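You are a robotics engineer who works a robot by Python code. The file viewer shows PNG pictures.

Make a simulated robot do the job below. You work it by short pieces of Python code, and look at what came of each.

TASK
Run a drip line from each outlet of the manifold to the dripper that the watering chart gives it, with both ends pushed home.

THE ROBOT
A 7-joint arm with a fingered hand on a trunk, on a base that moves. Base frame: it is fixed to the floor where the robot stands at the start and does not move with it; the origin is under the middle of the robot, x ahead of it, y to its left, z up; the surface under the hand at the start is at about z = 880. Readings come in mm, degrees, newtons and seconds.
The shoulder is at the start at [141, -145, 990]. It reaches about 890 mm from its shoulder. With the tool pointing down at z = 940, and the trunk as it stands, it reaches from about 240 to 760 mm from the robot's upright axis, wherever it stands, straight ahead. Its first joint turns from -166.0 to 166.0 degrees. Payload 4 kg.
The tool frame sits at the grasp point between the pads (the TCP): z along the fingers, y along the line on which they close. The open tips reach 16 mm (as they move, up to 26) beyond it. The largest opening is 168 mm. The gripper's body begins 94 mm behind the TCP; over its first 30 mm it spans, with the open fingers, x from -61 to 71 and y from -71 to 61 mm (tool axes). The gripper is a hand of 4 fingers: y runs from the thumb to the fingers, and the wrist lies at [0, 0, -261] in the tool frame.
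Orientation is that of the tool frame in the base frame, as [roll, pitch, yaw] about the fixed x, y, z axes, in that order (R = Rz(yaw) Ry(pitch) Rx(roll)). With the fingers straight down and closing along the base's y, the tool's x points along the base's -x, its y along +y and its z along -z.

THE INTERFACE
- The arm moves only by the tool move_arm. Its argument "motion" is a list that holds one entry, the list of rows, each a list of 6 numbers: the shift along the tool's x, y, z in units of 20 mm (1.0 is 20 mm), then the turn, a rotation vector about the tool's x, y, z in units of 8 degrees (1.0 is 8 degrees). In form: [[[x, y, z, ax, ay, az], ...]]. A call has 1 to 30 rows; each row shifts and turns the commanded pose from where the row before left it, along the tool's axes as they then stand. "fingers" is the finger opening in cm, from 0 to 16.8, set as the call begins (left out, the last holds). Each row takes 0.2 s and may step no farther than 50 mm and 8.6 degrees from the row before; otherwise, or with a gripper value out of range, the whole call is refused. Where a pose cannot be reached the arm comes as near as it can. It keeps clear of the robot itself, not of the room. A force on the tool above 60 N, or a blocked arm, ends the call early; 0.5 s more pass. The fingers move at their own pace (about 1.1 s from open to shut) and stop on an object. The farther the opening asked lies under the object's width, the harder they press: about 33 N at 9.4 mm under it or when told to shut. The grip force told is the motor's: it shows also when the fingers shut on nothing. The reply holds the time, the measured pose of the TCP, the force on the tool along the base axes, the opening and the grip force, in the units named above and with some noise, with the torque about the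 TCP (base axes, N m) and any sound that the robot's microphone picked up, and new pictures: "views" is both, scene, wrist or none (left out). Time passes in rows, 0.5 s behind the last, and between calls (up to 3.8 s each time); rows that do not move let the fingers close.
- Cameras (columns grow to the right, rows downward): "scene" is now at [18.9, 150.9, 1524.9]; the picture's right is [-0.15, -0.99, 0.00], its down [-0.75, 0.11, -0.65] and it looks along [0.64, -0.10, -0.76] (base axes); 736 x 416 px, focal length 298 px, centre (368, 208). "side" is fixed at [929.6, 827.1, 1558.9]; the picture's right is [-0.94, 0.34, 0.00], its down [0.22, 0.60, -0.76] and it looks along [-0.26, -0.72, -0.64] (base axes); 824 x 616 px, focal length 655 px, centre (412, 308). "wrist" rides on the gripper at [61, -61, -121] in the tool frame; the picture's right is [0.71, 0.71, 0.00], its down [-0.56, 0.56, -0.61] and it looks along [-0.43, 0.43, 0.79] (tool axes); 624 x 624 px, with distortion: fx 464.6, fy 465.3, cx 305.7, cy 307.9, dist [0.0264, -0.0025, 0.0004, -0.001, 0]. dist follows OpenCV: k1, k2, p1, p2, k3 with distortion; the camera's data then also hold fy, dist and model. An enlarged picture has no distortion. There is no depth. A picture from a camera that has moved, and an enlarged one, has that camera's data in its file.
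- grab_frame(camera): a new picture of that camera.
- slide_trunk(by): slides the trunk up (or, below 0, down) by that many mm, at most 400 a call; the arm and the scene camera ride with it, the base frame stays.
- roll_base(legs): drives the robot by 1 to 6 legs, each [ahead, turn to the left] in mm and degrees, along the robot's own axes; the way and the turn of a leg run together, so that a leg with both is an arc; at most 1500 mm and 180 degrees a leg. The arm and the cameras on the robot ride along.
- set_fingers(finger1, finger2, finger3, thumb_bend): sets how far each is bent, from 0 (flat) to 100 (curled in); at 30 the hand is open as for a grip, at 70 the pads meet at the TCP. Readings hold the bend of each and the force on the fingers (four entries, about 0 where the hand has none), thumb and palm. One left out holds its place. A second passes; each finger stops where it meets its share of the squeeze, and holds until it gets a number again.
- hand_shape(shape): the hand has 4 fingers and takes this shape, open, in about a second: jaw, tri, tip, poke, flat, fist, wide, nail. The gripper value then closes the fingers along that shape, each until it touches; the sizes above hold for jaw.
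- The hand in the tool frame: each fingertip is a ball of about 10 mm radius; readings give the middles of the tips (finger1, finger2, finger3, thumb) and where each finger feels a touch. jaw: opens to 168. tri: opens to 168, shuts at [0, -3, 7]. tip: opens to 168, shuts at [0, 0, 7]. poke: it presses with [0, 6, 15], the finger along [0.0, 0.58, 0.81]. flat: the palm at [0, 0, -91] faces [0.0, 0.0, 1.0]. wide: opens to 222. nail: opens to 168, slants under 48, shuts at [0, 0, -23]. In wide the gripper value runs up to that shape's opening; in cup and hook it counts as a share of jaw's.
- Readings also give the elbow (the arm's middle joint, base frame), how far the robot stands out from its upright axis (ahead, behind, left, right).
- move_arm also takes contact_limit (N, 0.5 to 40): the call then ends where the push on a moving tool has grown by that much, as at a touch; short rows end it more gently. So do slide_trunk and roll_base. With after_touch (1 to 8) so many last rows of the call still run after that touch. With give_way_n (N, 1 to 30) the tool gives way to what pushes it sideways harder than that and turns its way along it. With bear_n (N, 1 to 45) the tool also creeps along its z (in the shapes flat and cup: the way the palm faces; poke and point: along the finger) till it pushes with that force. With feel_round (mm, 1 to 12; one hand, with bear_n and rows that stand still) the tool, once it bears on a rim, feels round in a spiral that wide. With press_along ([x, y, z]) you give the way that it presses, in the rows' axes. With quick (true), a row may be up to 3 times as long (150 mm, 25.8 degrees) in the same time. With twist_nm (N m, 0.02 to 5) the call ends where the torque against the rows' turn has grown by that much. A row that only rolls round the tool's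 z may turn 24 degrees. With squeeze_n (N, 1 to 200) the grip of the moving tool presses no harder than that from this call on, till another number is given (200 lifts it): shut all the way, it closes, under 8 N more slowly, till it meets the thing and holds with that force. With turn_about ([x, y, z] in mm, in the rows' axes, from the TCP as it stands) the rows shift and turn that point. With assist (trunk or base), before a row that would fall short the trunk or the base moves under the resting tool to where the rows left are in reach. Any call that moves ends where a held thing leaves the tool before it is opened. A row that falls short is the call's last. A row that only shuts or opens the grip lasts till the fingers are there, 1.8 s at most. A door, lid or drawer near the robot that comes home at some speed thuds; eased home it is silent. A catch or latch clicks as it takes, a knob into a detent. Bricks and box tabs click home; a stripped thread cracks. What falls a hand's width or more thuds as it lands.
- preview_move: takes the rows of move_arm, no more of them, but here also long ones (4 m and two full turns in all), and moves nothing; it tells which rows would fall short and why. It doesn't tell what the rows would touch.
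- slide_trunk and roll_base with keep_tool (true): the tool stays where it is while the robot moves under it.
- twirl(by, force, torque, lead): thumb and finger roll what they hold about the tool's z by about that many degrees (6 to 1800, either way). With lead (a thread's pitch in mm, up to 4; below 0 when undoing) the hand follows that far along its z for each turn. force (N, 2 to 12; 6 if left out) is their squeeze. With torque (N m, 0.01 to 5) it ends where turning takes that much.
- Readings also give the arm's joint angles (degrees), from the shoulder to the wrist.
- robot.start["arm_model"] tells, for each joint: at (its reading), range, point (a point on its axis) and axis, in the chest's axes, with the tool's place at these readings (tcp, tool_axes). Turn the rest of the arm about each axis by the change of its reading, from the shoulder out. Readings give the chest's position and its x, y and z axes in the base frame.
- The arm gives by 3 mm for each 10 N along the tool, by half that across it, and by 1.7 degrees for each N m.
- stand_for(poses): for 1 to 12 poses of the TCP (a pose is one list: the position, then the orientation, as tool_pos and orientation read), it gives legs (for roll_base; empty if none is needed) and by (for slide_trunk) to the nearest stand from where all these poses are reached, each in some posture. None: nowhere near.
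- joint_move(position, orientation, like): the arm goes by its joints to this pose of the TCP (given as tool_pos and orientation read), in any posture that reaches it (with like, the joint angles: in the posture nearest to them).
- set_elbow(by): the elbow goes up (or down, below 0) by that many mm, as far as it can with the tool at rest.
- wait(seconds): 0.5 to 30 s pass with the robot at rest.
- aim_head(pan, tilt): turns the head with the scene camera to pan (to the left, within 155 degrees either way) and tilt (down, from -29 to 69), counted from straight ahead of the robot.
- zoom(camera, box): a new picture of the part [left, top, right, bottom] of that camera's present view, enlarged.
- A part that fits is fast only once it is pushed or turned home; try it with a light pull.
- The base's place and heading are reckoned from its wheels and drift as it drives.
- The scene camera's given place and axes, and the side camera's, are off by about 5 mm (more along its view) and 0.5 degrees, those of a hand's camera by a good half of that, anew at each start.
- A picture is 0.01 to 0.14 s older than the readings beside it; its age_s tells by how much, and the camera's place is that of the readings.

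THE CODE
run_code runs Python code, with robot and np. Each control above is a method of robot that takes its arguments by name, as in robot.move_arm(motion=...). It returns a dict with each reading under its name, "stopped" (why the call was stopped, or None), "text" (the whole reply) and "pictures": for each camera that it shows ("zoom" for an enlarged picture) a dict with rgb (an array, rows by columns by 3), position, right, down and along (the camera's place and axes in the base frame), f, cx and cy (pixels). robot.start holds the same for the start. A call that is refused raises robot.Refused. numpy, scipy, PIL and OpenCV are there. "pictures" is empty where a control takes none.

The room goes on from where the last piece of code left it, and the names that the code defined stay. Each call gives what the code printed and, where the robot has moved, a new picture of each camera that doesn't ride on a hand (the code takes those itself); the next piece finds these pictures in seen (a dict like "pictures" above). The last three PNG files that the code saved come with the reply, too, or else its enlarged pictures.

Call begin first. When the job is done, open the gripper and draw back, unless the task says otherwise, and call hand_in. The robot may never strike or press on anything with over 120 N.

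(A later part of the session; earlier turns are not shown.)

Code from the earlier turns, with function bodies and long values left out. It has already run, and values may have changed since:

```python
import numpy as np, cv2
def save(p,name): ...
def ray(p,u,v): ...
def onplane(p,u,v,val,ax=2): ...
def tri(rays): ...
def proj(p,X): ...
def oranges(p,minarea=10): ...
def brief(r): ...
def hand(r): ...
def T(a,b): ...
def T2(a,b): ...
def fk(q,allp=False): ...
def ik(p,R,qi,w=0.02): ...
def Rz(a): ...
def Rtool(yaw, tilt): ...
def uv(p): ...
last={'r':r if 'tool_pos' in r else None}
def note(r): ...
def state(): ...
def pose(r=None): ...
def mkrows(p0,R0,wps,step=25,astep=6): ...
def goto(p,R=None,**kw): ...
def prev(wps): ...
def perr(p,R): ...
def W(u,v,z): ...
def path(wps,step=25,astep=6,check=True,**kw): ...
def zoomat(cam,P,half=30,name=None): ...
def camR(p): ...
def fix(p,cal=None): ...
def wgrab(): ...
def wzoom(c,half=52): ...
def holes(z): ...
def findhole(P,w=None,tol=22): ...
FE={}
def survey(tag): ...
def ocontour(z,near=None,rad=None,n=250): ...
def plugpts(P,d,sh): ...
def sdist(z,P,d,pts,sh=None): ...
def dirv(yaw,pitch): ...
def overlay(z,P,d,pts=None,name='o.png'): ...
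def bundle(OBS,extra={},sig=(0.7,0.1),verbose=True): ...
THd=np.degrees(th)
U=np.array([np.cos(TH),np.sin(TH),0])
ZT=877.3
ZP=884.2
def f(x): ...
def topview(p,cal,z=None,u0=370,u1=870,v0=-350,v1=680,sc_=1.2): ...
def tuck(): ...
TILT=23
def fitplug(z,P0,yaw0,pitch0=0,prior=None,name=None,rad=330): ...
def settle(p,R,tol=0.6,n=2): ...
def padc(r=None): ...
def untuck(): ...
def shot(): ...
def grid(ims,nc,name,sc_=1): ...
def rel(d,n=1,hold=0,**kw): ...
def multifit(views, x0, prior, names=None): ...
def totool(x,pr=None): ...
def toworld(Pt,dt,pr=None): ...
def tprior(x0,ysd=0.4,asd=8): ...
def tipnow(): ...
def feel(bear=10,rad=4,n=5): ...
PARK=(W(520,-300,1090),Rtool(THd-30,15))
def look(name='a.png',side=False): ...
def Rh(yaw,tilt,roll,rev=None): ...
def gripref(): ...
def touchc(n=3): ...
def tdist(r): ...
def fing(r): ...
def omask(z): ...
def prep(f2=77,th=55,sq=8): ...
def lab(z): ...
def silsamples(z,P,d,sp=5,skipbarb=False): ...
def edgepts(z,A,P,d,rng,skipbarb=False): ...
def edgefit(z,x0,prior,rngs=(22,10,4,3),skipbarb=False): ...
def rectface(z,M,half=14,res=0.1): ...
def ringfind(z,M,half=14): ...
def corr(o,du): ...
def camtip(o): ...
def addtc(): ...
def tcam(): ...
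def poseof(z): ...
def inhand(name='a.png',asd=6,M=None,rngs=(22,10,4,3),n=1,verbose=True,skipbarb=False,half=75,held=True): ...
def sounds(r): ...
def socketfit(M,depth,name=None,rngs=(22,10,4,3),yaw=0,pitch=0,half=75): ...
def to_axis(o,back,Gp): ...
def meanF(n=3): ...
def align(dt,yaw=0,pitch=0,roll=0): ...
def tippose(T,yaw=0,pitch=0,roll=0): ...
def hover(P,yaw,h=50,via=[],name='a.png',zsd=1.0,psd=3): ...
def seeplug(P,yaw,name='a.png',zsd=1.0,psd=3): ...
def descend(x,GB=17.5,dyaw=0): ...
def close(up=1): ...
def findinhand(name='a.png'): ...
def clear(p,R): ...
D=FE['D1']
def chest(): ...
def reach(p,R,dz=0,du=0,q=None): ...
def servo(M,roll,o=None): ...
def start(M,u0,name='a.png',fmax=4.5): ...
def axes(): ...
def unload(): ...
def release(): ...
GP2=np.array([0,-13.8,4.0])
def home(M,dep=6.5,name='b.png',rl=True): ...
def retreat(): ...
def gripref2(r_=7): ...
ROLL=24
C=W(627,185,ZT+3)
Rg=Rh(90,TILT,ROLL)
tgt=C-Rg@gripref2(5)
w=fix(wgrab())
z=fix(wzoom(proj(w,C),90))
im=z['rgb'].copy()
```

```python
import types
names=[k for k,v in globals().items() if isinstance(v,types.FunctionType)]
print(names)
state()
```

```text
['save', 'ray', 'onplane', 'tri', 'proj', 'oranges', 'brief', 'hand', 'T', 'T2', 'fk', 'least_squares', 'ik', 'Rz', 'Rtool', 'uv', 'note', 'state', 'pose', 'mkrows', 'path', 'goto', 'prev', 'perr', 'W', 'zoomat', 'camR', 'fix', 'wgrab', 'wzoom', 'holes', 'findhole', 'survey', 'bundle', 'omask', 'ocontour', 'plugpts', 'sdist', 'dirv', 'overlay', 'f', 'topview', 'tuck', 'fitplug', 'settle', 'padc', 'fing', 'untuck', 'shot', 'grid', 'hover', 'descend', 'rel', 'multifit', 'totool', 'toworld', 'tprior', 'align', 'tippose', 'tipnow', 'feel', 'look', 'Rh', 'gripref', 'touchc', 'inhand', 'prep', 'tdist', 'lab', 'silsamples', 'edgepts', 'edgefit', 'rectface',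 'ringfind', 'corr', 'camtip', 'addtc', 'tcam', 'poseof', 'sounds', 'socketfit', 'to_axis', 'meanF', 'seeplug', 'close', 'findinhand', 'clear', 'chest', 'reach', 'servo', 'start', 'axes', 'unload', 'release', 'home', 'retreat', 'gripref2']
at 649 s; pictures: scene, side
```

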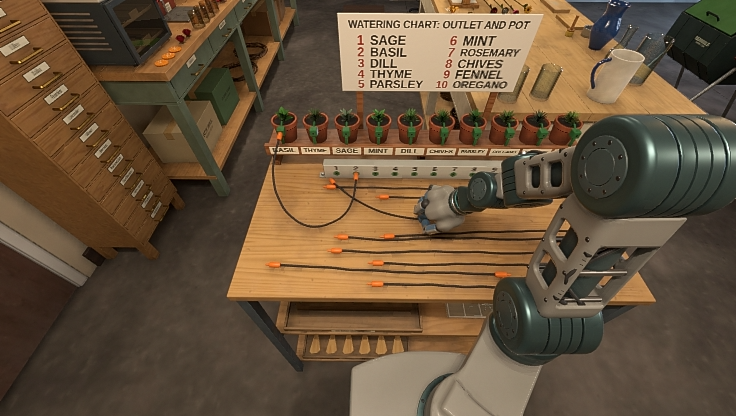

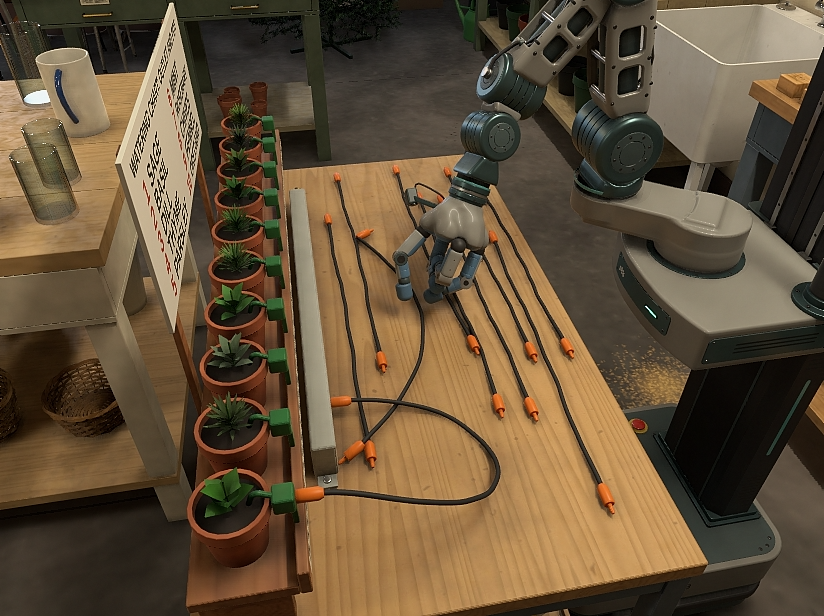

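```python
p,R=pose();print(uv(p),uv(tgt),last['r']['joint angles'])
for dv,yw in [(-220,90),(-220,70),(-220,60),(-150,80)]:
    R2=Rh(yw,TILT,24);p2=W(617,185+dv,ZT+15)-R2@gripref()
    print(dv,yw,prev([(tgt,Rg),(p2,R2)])[:300]);print(reach(p2,R2))
w=wgrab();save(w['rgb'],'a.png')
```

```text
[611.8 188.7 912.6] [610.7 186.5 876.7] [38.7, -40.0, 2.1, 146.8, -20.5, 4.4, -167.4]
-220 90 every row is in reach
fingertips at the last pose, as now bent (base frame): [[574.0, -127.0, 918.0], [585.0, -137.0, 893.0], [554.0, -171.0, 927.0], [619.0, -144.0, 897.0]]
(array([ 133.9, -107.3,   54.6,   66.4,  -39.5,   38. , -171. ]), np.float64(0.08456941632074497))
-220 70 every row is in reach
fingertips at the last pose, as now bent (base frame): [[580.0, -118.0, 918.0], [587.0, -131.0, 893.0], [546.0, -153.0, 927.0], [616.0, -150.0, 897.0]]
(array([  75.3,  -52.4,   17.4,  132.5,  -22.2,    4.9, -171. ]), np.float64(0.021989146595820415))
-220 60 every row is in reach
fingertips at the last pose, as now bent (base frame): [[584.0, -115.0, 918.0], [588.0, -129.0, 893.0], [545.0, -143.0, 927.0], [614.0, -153.0, 897.0]]
(array([  55.7,  -28.7,    8.8,  145.6,  -19.5,   -1.2, -167.7]), np.float64(0.0023560402351718553))
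-150 80 every row is in reach
fingertips at the last pose, as now bent (base frame): [[589.0, -53.0, 918.0], [597.0, -65.0, 893.0], [562.0, -94.0, 927.0], [630.0, -78.0, 897.0]]
(array([  77.5,  -64.2,   18.2,  131.2,  -22.4,    5.5, -171. ]), np.float64(0.03426912218576343))
at 649 s; pictures: scene, side, a.png
```

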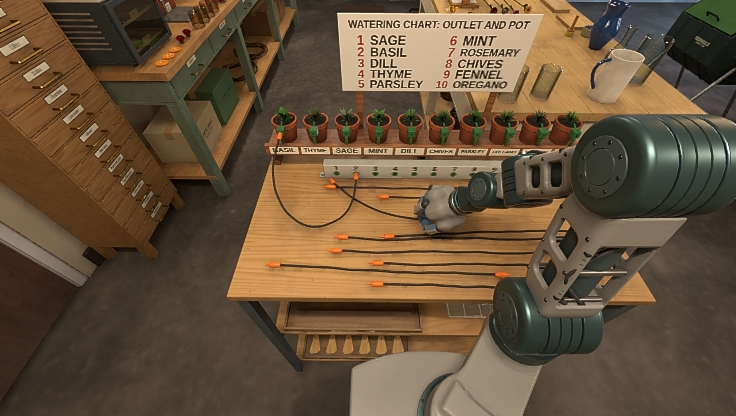

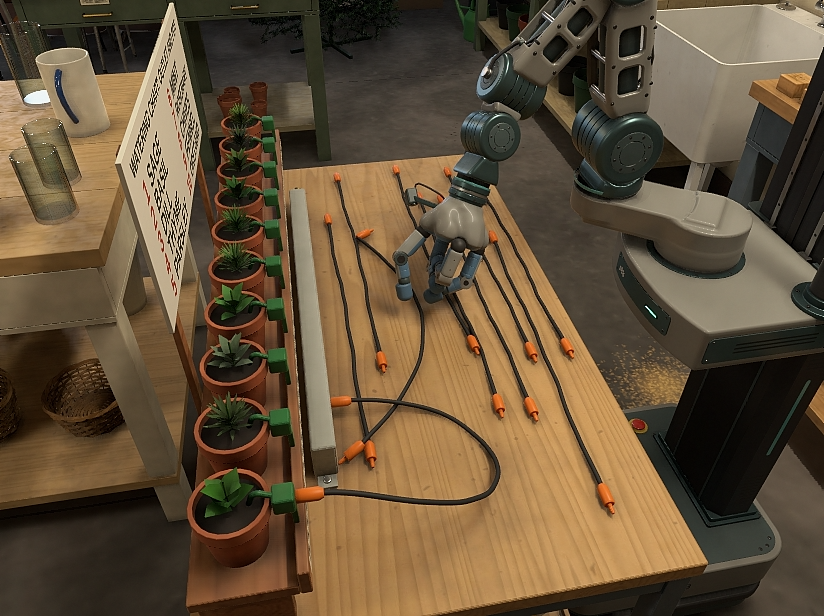

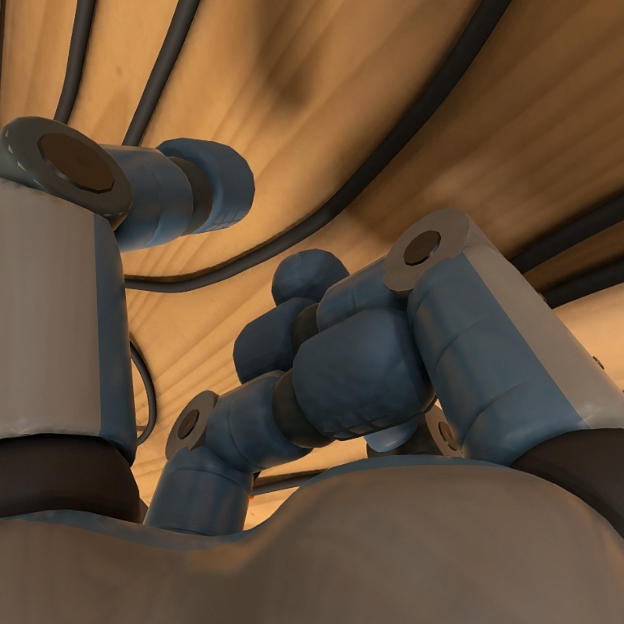

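```python
goto(tgt+[0,0,18],Rg);state()
r=rel([0,0,-21],15,contact_limit=2.5);print(uv(perr(tgt,Rg)[0]),r['finger forces']);fing(r)
rel([0,0,0.5],1)
r=note(robot.set_fingers(thumb_bend=70));fing(r)
for i in range(3): r=state();fing(r)
w=wgrab();save(w['rgb'],'a.png')
```

```text
STOP stopped in row 10: the force on the tool changed by as much as was asked; the commanded po
[ 1.4 -0.1  9.4] [0.0, 1.0, 0.1, 0.0, 0.0, 0.0]
b 77.0 57.0 tips [-3.6, -4.1] [-37.4, 7.6] ff 1.0 0.0 touch [[4.5, -5.1, 3.5], None] None F [-0.3 -0.6  1. ]
b 77.0 64.0 tips [-3.6, -4.1] [-30.6, 10.1] ff 0.0 5.4 touch [None, [6.5, -32.9, 22.2]] None F [-0.2 -2.3  6.2]
b 77.0 65.0 tips [-3.6, -4.1] [-30.0, 11.8] ff 0.0 8.0 touch [None, [6.3, -31.4, 22.9]] None F [-0.6 -3.2  7.4]
b 77.0 66.0 tips [-3.6, -4.1] [-28.2, 12.0] ff 0.0 7.9 touch [None, [6.4, -31.1, 22.2]] None F [ 0.7 -2.7  7.9]
b 77.0 66.0 tips [-3.6, -4.1] [-28.2, 12.0] ff 0.1 8.0 touch [None, [5.9, -31.0, 22.6]] None F [ 0.5 -3.7  7.8]
at 656 s; pictures: scene, side, a.png
```

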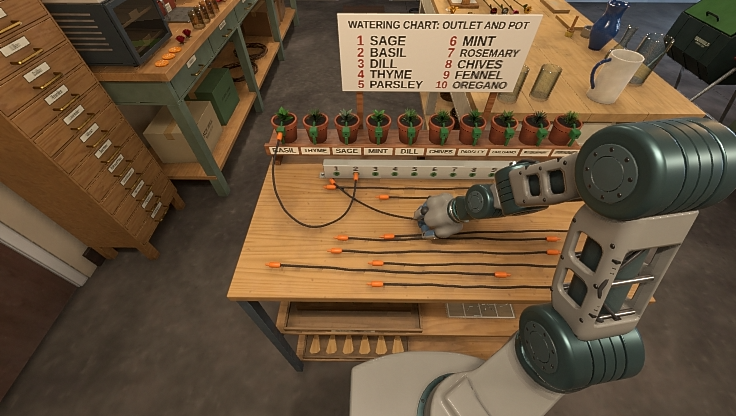

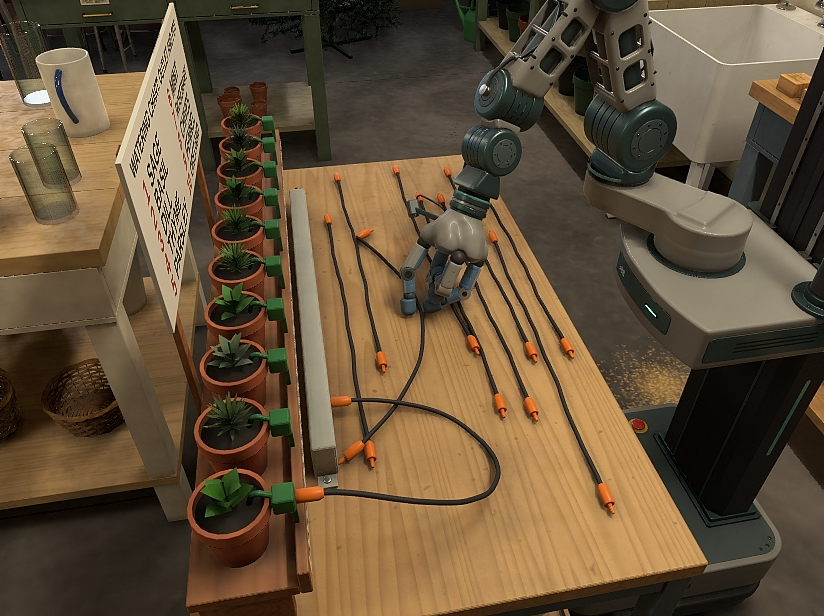

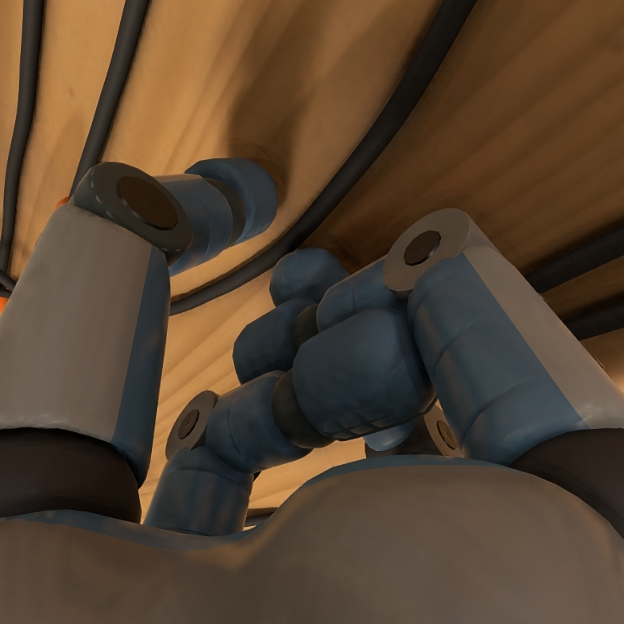

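```python
note(robot.set_fingers(thumb_bend=57));rel([0,0,10],2);r=state();fing(r)
ROLL=30;Rg=Rh(88,TILT,ROLL);C=W(627,185,ZT+10);tgt=C-Rg@gripref2(3)
print(prev([(tgt+[0,0,8],Rg),(tgt,Rg)])[:200])
goto(tgt+[0,0,8],Rg);state()
r=rel([0,0,-12],12,contact_limit=2.0);print(uv(perr(tgt,Rg)[0]),r['finger forces']);fing(r)
rel([0,0,0.3],1)
r=note(robot.set_fingers(thumb_bend=70));fing(r)
for i in range(3): r=state();fing(r)
w=wgrab();save(w['rgb'],'a.png');ROLL=26
```

```text
b 77.0 56.0 tips [-3.6, -4.1] [-39.4, 7.1] ff 0.1 0.1 touch [None, None] None F [1.  0.3 0. ]
every row is in reach
fingertips at the last pose, as now bent (base frame): [[624.0, 91.0, 910.0], [637.0, 79.0, 888.0], [601.0, 48.0, 918.0], [671.0, 69.0, 895.0]]
STOP stopped in row 7: the force on the tool changed by as much as was asked; the commanded pos
[-1.  -1.5  3.6] [0.0, 0.0, 0.0, 0.0, 0.1, 0.0]
b 77.0 56.0 tips [-3.6, -4.1] [-39.4, 7.1] ff 0.0 0.1 touch [None, None] None F [-0.2 -1.1  0.3]
b 77.0 64.0 tips [-3.6, -4.1] [-29.0, 10.1] ff 0.1 0.0 touch [None, None] None F [-0.7 -0.2  1.6]
b 77.0 66.0 tips [-3.6, -4.1] [-25.6, 12.2] ff 0.0 3.2 touch [None, [6.3, -27.2, 21.1]] None F [ 0.6 -0.7  3.4]
b 77.0 67.0 tips [-3.6, -4.1] [-20.2, 8.5] ff 0.1 5.0 touch [None, [5.8, -20.7, 20.0]] None F [2.6 0.2 5. ]
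b 77.0 68.0 tips [-3.6, -2.7] [-19.2, 9.9] ff 0.0 6.4 touch [None, [6.1, -20.0, 21.6]] None F [ 1.  -1.7  6.3]
at 665 s; pictures: scene, side, a.png
```

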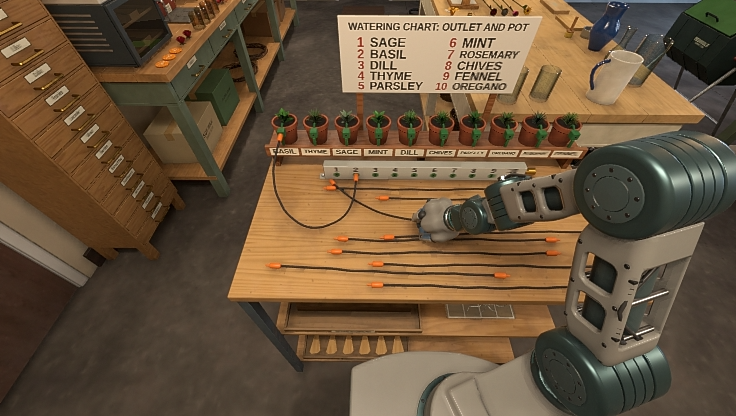

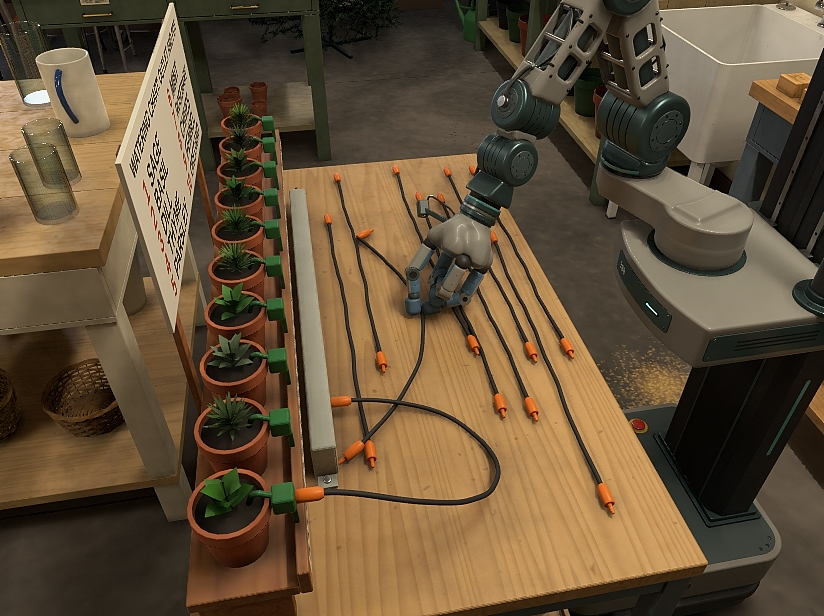

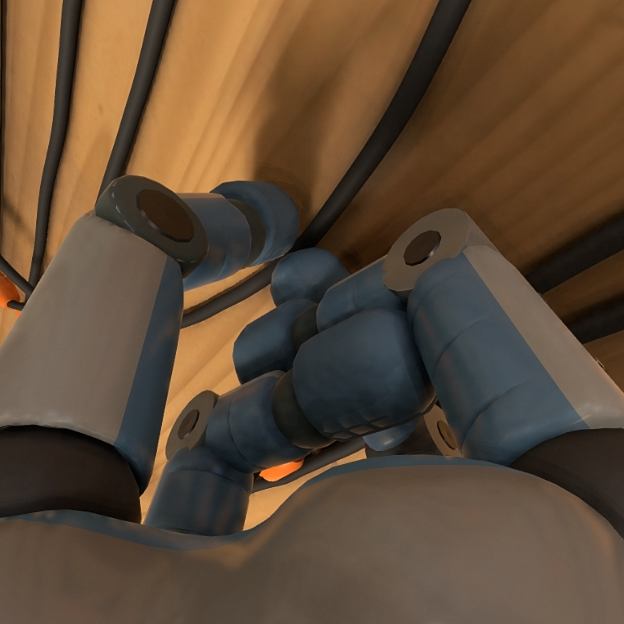

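```python
for k in range(3):
    r=rel([0,0,1.2],1,hold=2);fing(r)
    if r['finger forces'][1]>1.5: break
r=state();fing(r)
w=wgrab();save(w['rgb'],'a.png')
```

```text
STOP stopped in row 1: the held thing left the tool; the commanded pose is now the measured one
b 77.0 69.0 tips [-3.6, -2.7] [-15.7, 7.7] ff 0.0 1.9 touch [None, [5.1, -16.4, 17.0]] None F [0.7 0.6 1.7]
b 76.0 69.0 tips [-3.6, -2.7] [-15.7, 7.7] ff 0.0 0.0 touch [None, None] None F [0.1 0.3 0.8]
b 76.0 69.0 tips [-3.6, -2.7] [-15.7, 7.7] ff 0.0 0.0 touch [None, None] None F [-0.2  0.3  0. ]
b 76.0 69.0 tips [-3.6, -2.7] [-15.7, 7.7] ff 0.0 0.0 touch [None, None] None F [-0.2  0.2 -0.5]
at 668 s; pictures: scene, side, a.png
```

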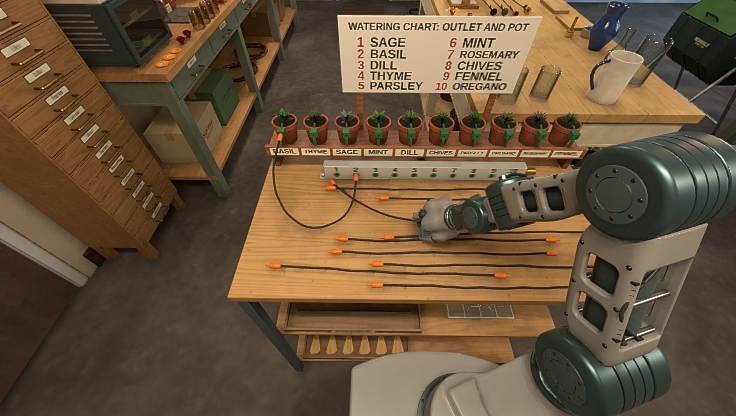

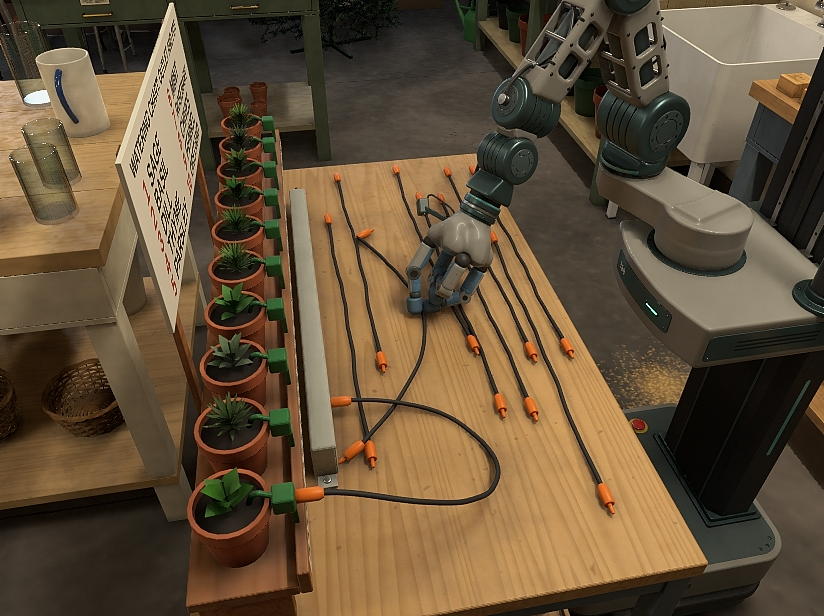

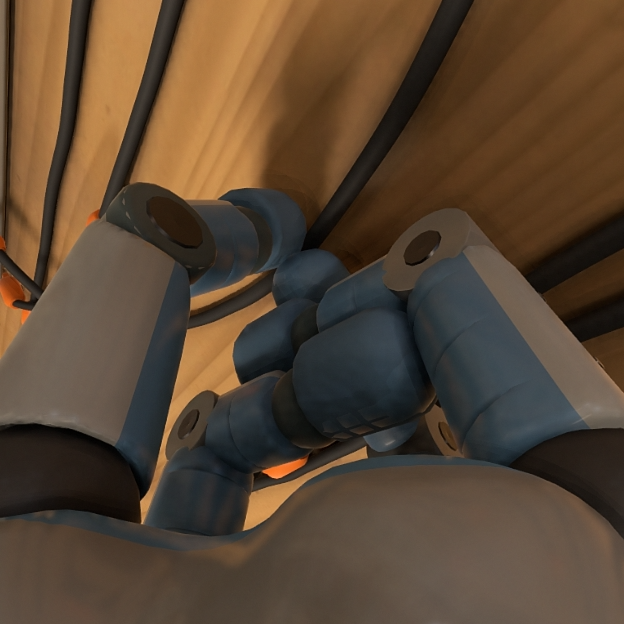

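```python
r=rel([0,0,-8],10,contact_limit=2.5);fing(r);r=state();fing(r);print(uv(pose()[0]))
p,R=pose();dn=[float(a) for a in R.T@np.array([0,0,-1.])]
row=[float(a) for a in R.T@W(-0.2,-6,0)/20]+[0,0,0]
r=note(robot.move_arm(motion=[[row]*10],bear_n=2.5,press_along=dn));print(r['stopped']);fing(r);print(uv(pose()[0]),r['joint angles'])
w=wgrab();save(w['rgb'],'a.png')
```

```text
STOP stopped in row 6: the force on the tool changed by as much as was asked; the commanded pos
b 76.0 69.0 tips [-3.6, -2.7] [-15.7, 7.7] ff 0.0 1.8 touch [None, [4.0, -14.8, 16.0]] None F [0.1 0.  0.8]
b 76.0 69.0 tips [-3.6, -2.7] [-15.7, 7.7] ff 0.1 1.4 touch [None, [3.7, -14.9, 14.4]] None F [-0.3  0.1  1. ]
[613.8 187.8 889.7]
None
b 76.0 69.0 tips [-3.6, -2.7] [-15.7, 7.7] ff 0.0 4.1 touch [None, [5.2, -16.6, 18.1]] None F [-0.2  0.8  2.9]
[612.1 127.8 890.3] [74.9, -78.3, 19.4, 134.2, -16.8, -7.7, -165.7]
at 676 s; pictures: scene, side, a.png
```

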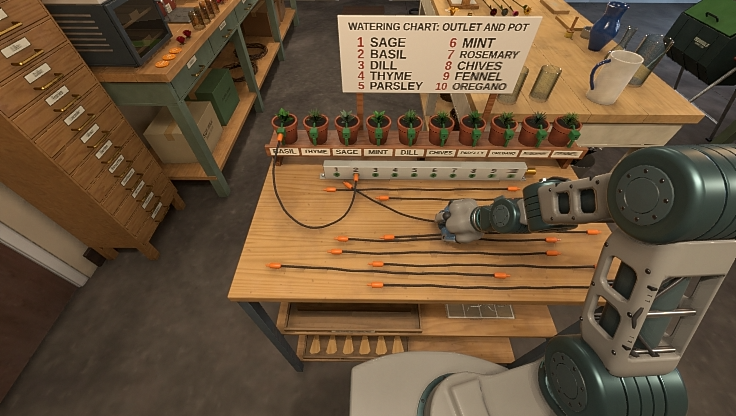

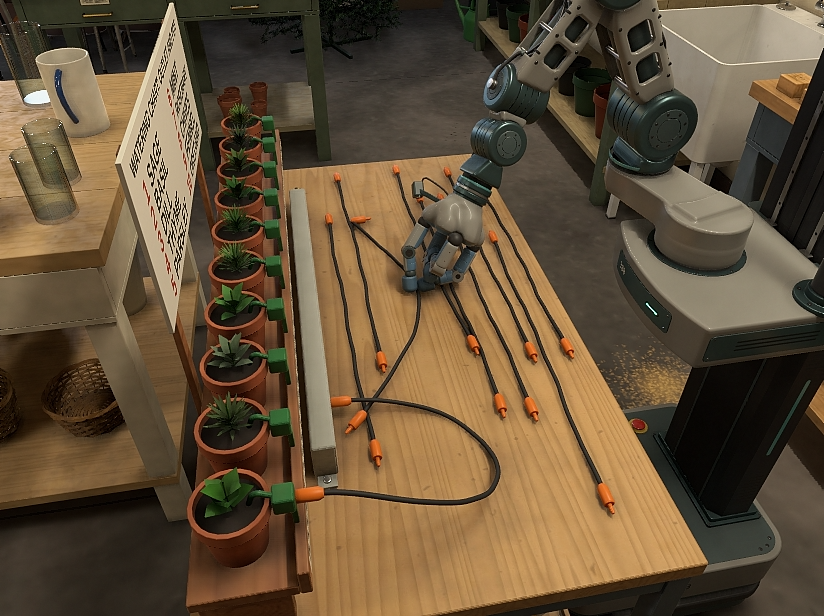

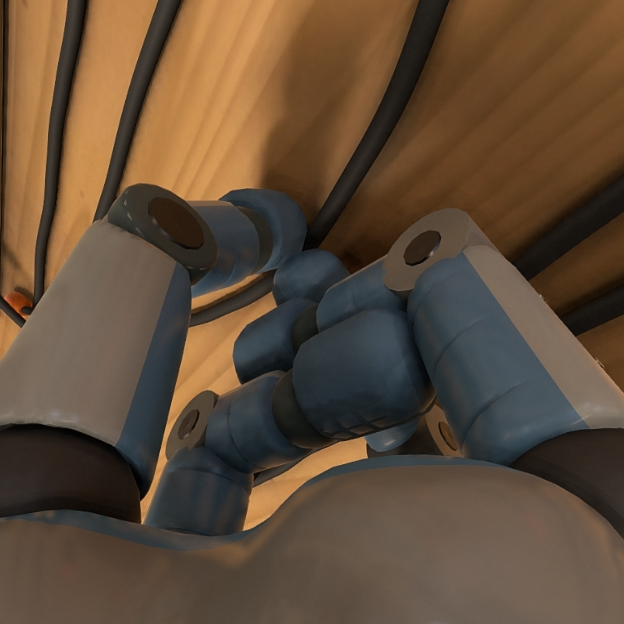

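```python
a=robot.zoom(camera='side',box=[300,160,480,295])['pictures']['zoom'];save(a['rgb'],'a.png')
b=robot.zoom(camera='side',box=[300,340,480,475])['pictures']['zoom'];save(b['rgb'],'b.png')
```

```text
at 676 s; pictures: a.png, b.png
```

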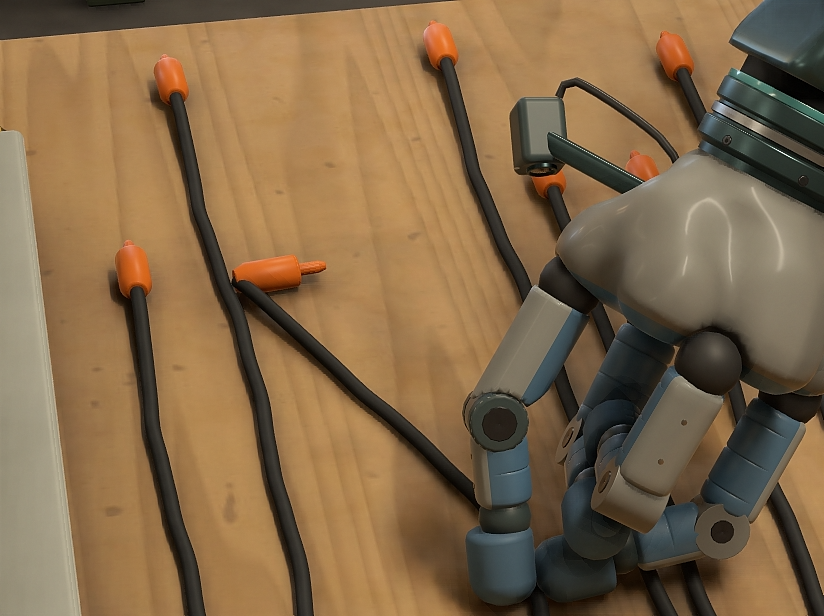

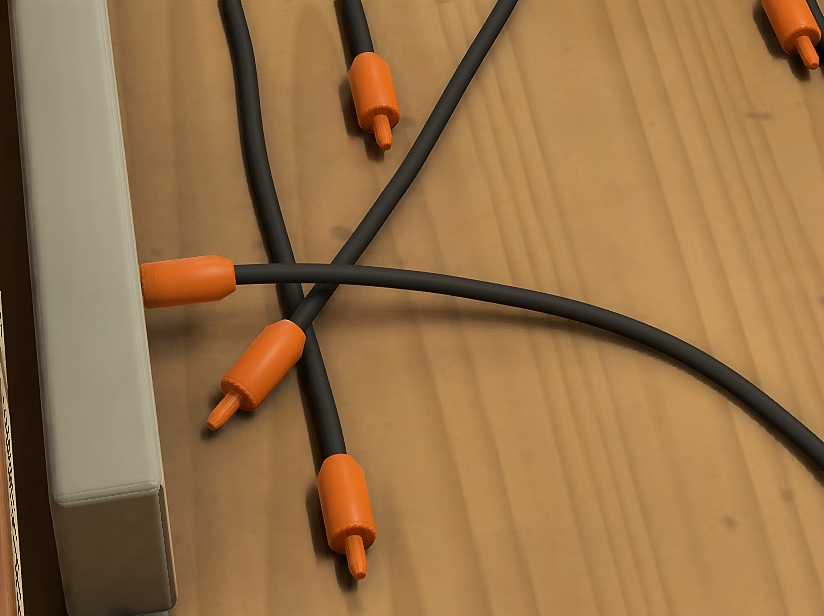

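```python
def drag(d,n,dyaw=0,f=2.5):
    p,R=pose();c=p+R@np.array([0,-12,8.]);R1=Rz(dyaw)@R
    rows=mkrows(p,R,[(c+d-R1@np.array([0,-12,8.]),R1)],np.linalg.norm(d)/n+0.3,4)
    t=robot.preview_move(motion=[rows])['text']
    if 'would fall short' in t: raise RuntimeError(t)
    dn=[float(a) for a in R.T@np.array([0,0,-1.])]
    r=note(robot.move_arm(motion=[rows],bear_n=f,press_along=dn));print(r['stopped']);fing(r);print(uv(pose()[0]),r['joint angles']);return r
r=drag(W(-8,-65,0),11,-4);r=drag(W(-4,-65,0),11,-4)
a=robot.zoom(camera='side',box=[280,140,560,350])['pictures']['zoom'];save(a['rgb'],'a.png')
```

```text
None
b 76.0 69.0 tips [-3.6, -2.7] [-15.7, 7.7] ff 0.0 3.1 touch [None, [4.4, -16.1, 17.4]] None F [-0.3  1.6  2.6]
[603.7  64.5 890.5] [80.9, -72.7, 20.1, 133.6, -21.2, -5.5, -172.3]
None
b 76.0 69.0 tips [-3.6, -2.7] [-15.1, 8.4] ff 0.0 4.2 touch [None, [4.7, -16.0, 18.7]] None F [-0.1  0.5  3.2]
[599.6  -0.1 890.8] [101.4, -84.6, 28.3, 118.9, -23.4, 2.1, -173.4]
at 682 s; pictures: scene, side, a.png
```

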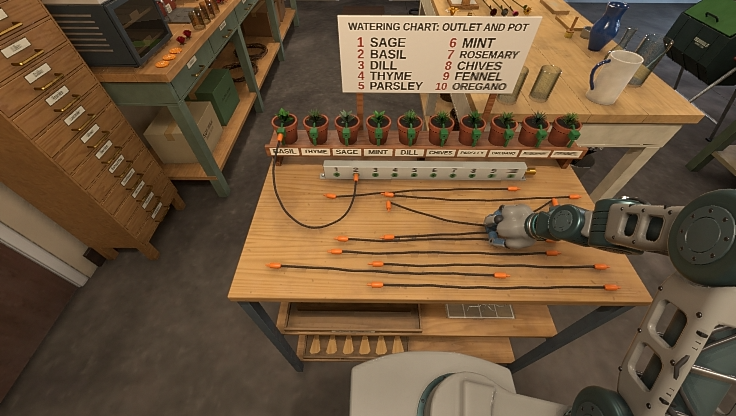

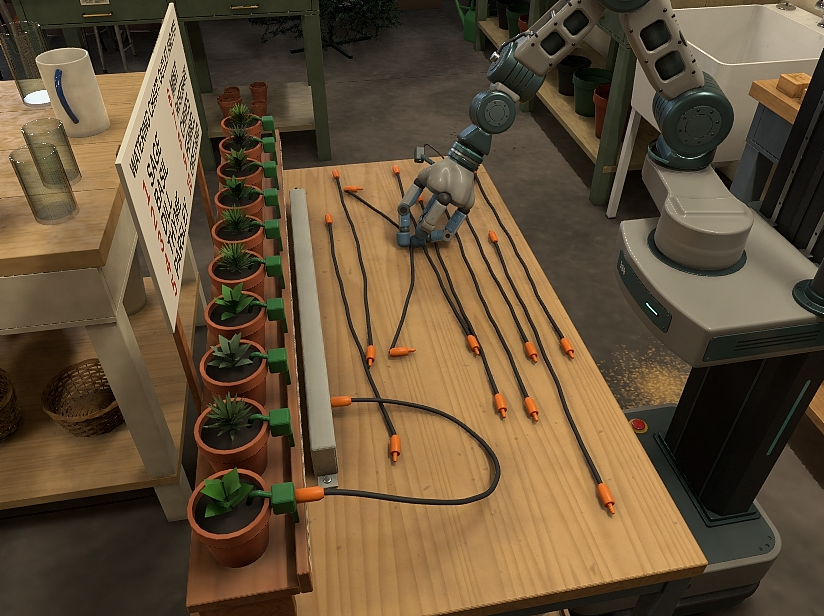

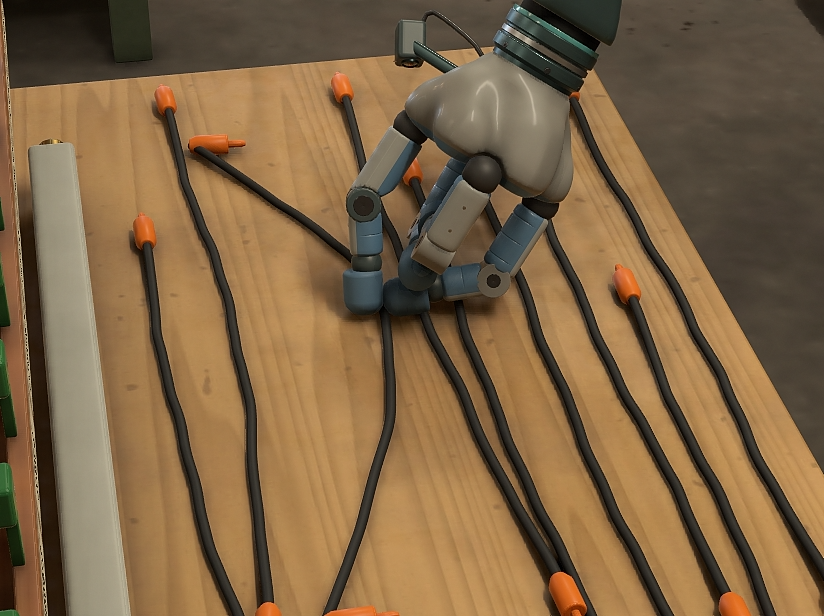

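```python
rel([0,0,40],4);note(robot.set_fingers(thumb_bend=56))
print(prev([(W(600,-50,1000),Rh(60,TILT,15)),(W(600,-100,1100),Rtool(THd,15)),PARK])[:200])
path([(W(600,-50,1000),Rh(60,TILT,15)),(W(600,-100,1100),Rtool(THd,15)),PARK]);print(state()['joint angles'])
z=look('a.png')
b=robot.zoom(camera='side',box=[300,320,500,470])['pictures']['zoom'];save(b['rgb'],'b.png')
```

```text
every row is in reach
fingertips at the last pose, as now bent (base frame): [[470.0, -389.0, 1119.0], [460.0, -385.0, 1094.0], [435.0, -360.0, 1137.0], [448.0, -403.0, 1083.0]]
[88.3, -45.2, 18.3, 77.8, -9.1, 68.9, -94.0]
at 690 s; pictures: scene, side, a.png, b.png
```

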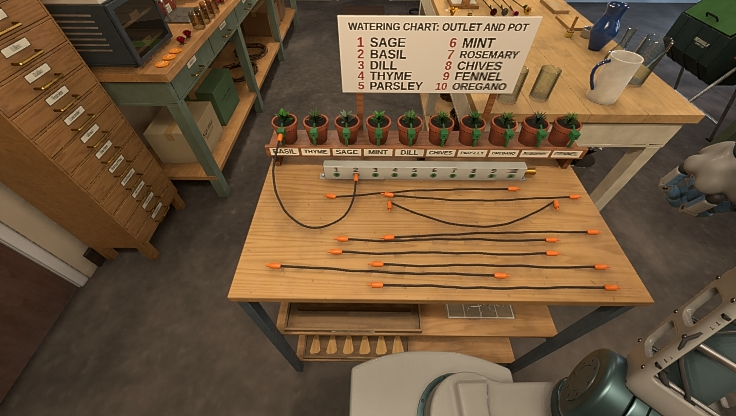

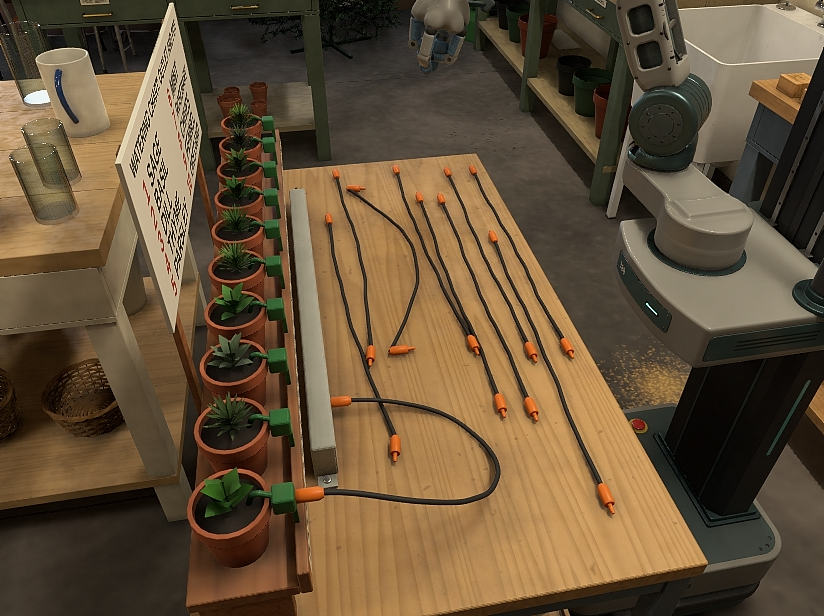

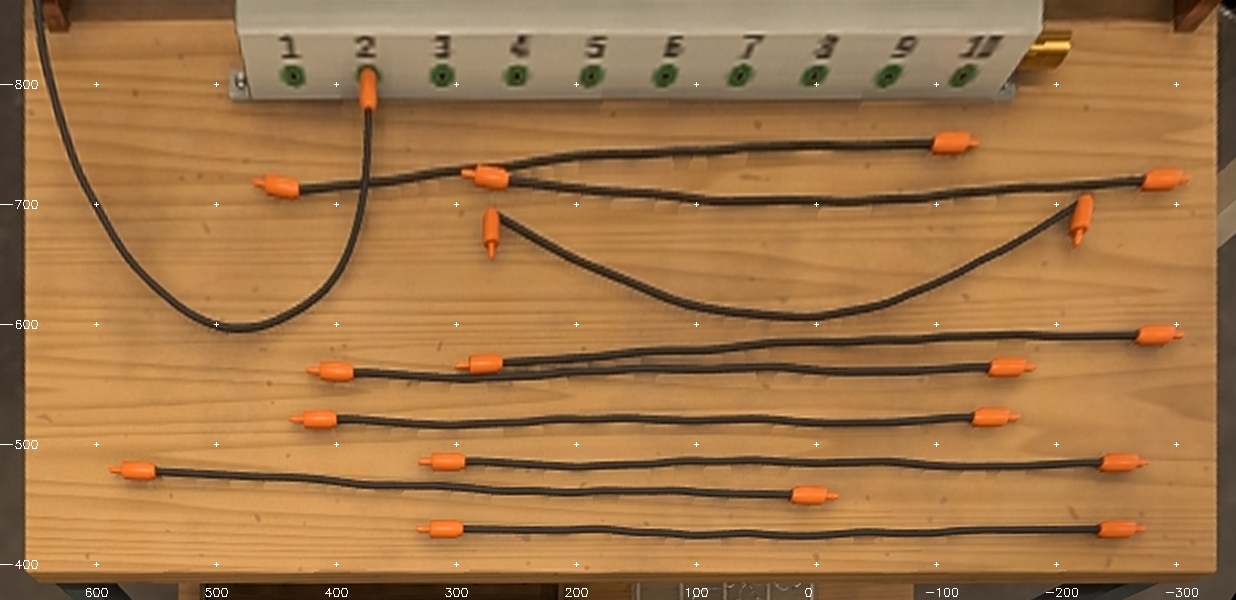

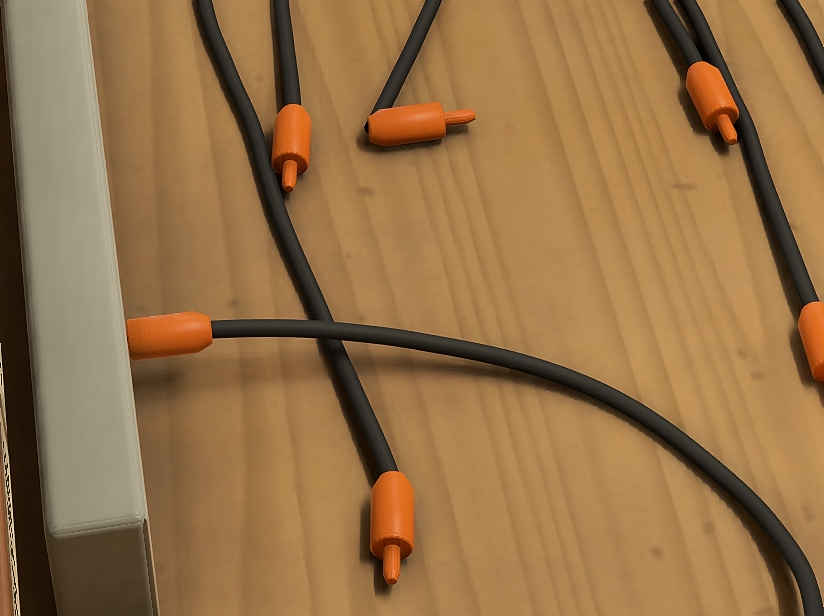

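```python
print(ROLL);prep(78,56,8)
x=hover(W(715,447,ZP),84,via=[(W(600,-100,1100),Rtool(THd,15)),(W(640,300,1080),Rh(45,TILT,13))])
```

```text
26
plug [713.1 455.5 884.6] [79.9  0.2] q 0.87 156 156 j [27.7, -74.8, 25.9, 104.7, 8.3, 16.3, -125.9]
at 701 s; pictures: scene, side, a.png
```

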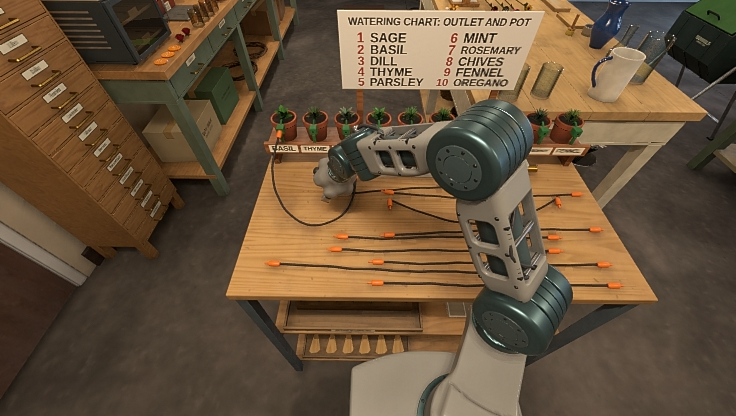

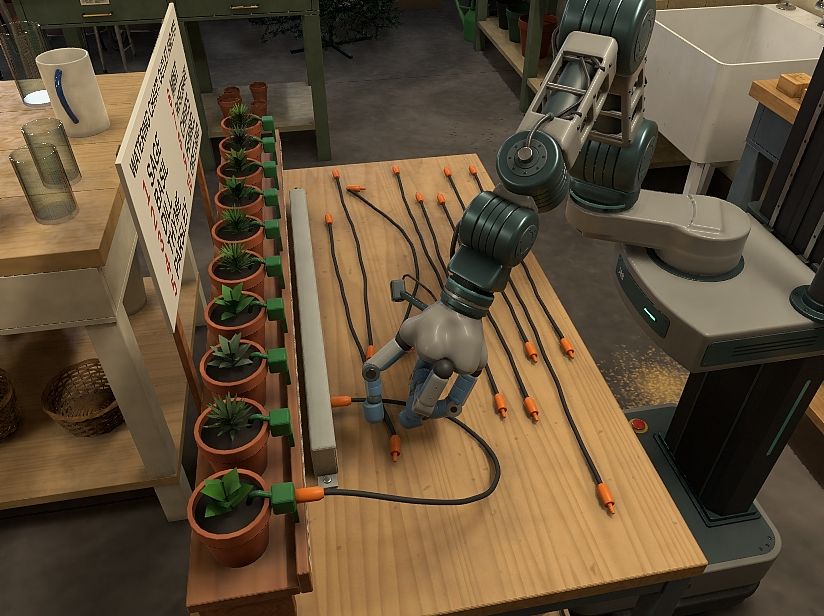

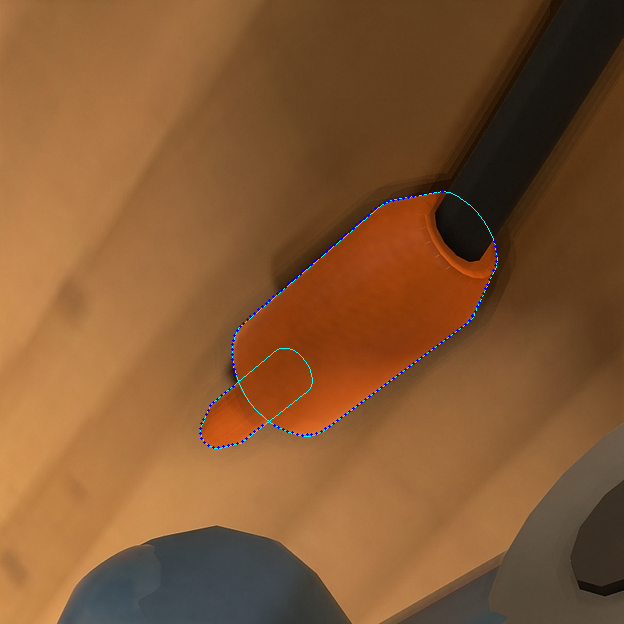

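```python
e=descend(x);r=close(up=0.5);r=state();fing(r)
o=findinhand()
```

```text
STOP stopped in row 14: the force on the tool changed by as much as was asked; the commanded po
err [-0.6  1.3  2.5] [0.0, 1.6, 0.0, 0.1, 0.1, 0.0]
b 78.0 56.0 tips [-4.8, -5.1] [-39.3, 6.8] ff 1.6 0.1 touch [[3.2, 1.9, -5.6], None] None F [ 0.1 -0.5  1.2]
b 77.0 64.0 tips [-3.9, -4.2] [-28.0, 9.4] ff 4.3 6.8 touch [[-1.0, -7.4, 2.5], [2.0, -23.5, 11.7]] 18.8 F [ 0.6 -0.4  3.6]
b 76.0 64.0 tips [-1.8, -3.3] [-25.9, 9.3] ff 5.8 6.1 touch [[0.5, -6.9, 2.4], [0.7, -19.1, 7.0]] 13.0 F [-0.1 -0.4 -0.4]
b 76.0 64.0 tips [-1.8, -3.3] [-25.9, 9.3] ff 5.8 5.9 touch [[0.3, -6.4, 3.4], [0.8, -18.7, 7.1]] 12.9 F [-0.3 -0.2  0.3]
inhand tip [-26.   -7.5  20.5] yaw,pitch [78.2  1.4] GB 18.7 G-c [2.  1.6 4.8] n 91 89
at 713 s; pictures: scene, side, a.png
```

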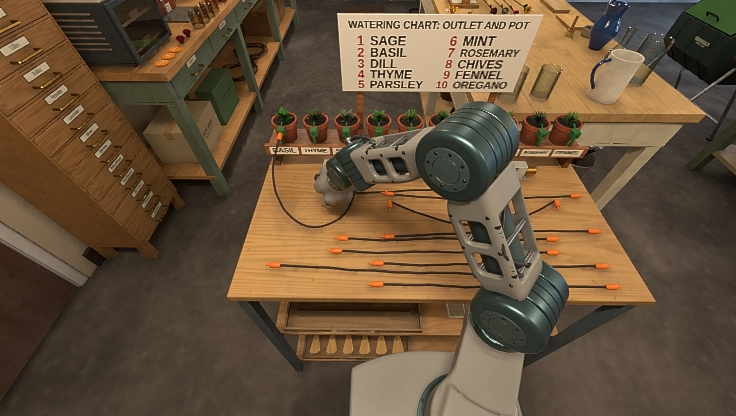

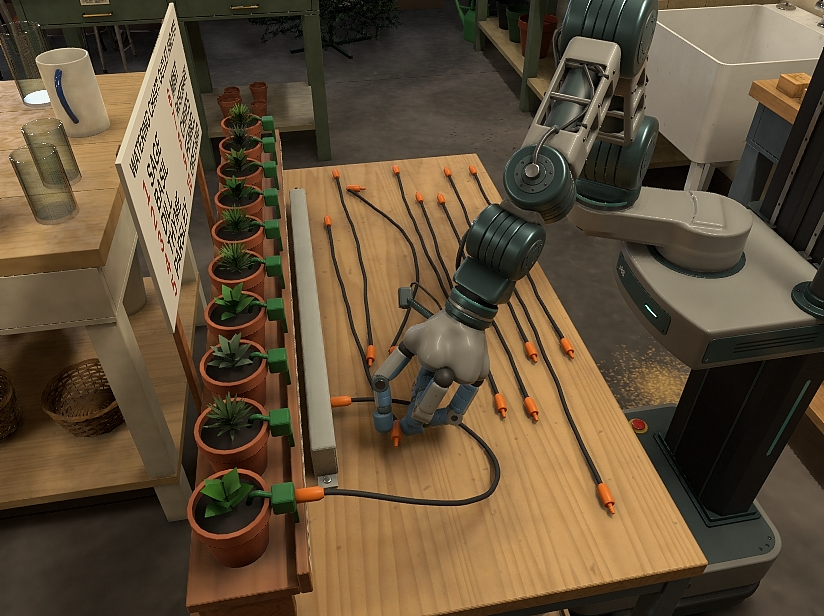

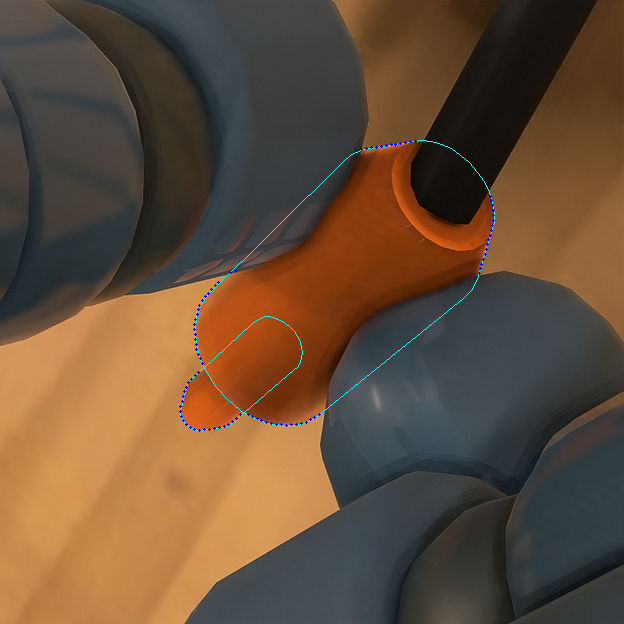

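```python
def gq(r):
    t=r.get('touch')
    if not (t and t[1] and t[3]): return None
    return np.round(np.array(t[1][1:])-np.array(r['fingertips'][1][1:]),1)
r=note(robot.set_fingers(thumb_bend=68));fing(r);r=state();fing(r);print(gq(r))
M=FE['M1'];print(uv(M),uv(tipnow()))
def carry(wps,step=10,astep=3,chunk=10):
    p,R=pose();rows=mkrows(p,R,wps,step,astep)
    for i in range(0,len(rows),chunk):
        t=robot.preview_move(motion=[rows[i:i+chunk]])['text']
        if 'would fall short' in t: raise RuntimeError(t)
        r=note(robot.move_arm(motion=[rows[i:i+chunk]]))
        print('  c',uv(tipnow()),'ff',r['finger forces'][1],r['finger forces'][4],tdist(r),gq(r),'F',uv(np.array(r['contact_force'])))
        if r['stopped']: raise RuntimeError(r['stopped'])
        if not tdist(r): raise RuntimeError('lost')
    return r
wps=[tippose(W(735,455,915),45,0,15),tippose(M+W(-40,5,8),10,0,3),tippose(M+W(-22,0,0),0,0,0)]
print([clear(*w_) for w_ in wps])
carry(wps);state()
o=inhand('b.png',M=M,half=90)
```

```text
b 76.0 66.0 tips [-1.8, -3.3] [-25.4, 10.8] ff 5.7 5.6 touch [[-0.9, -5.3, 5.1], [0.8, -18.0, 10.0]] 13.7 F [ 0.3 -0.4  0.6]
b 76.0 66.0 tips [-1.8, -3.3] [-24.3, 11.2] ff 6.0 6.0 touch [[0.3, -5.4, 6.7], [1.1, -17.9, 10.0]] 13.0 F [-0.  -0.5 -0.3]
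[-3.6 10. ]
[784.  431.3 902.3] [714.1 469.  914.9]
[(53.5, (38, 0, -39), 'table'), (52.5, (-32, 0, -40), 'manifold'), (31.6, (-32, 0, -40), 'manifold')]
  c [729.8 458.  912.7] ff 5.9 5.8 11.6 [-3.6  9.5] F [-0.2  0.7  0.1]
  c [741.1 443.4 912.8] ff 5.9 5.9 12.5 [-3.4  9.4] F [ 0.3 -0.1 -0.1]
  c [759.7 431.8 899.6] ff 5.6 5.5 13.3 [-3.   8.9] F [0.2 0.4 0.2]
inhand tip [-26.3  -7.   20.6] yaw,pitch [-1.9  3. ] GB 17.8 G-c [1.4 1.2 4.1] n 75 73
 hole-M [-0.   0.2 -1.6] 0.89 tip-hole [-23.7   1.3  -1. ]
at 722 s; pictures: scene, side, b.png
```

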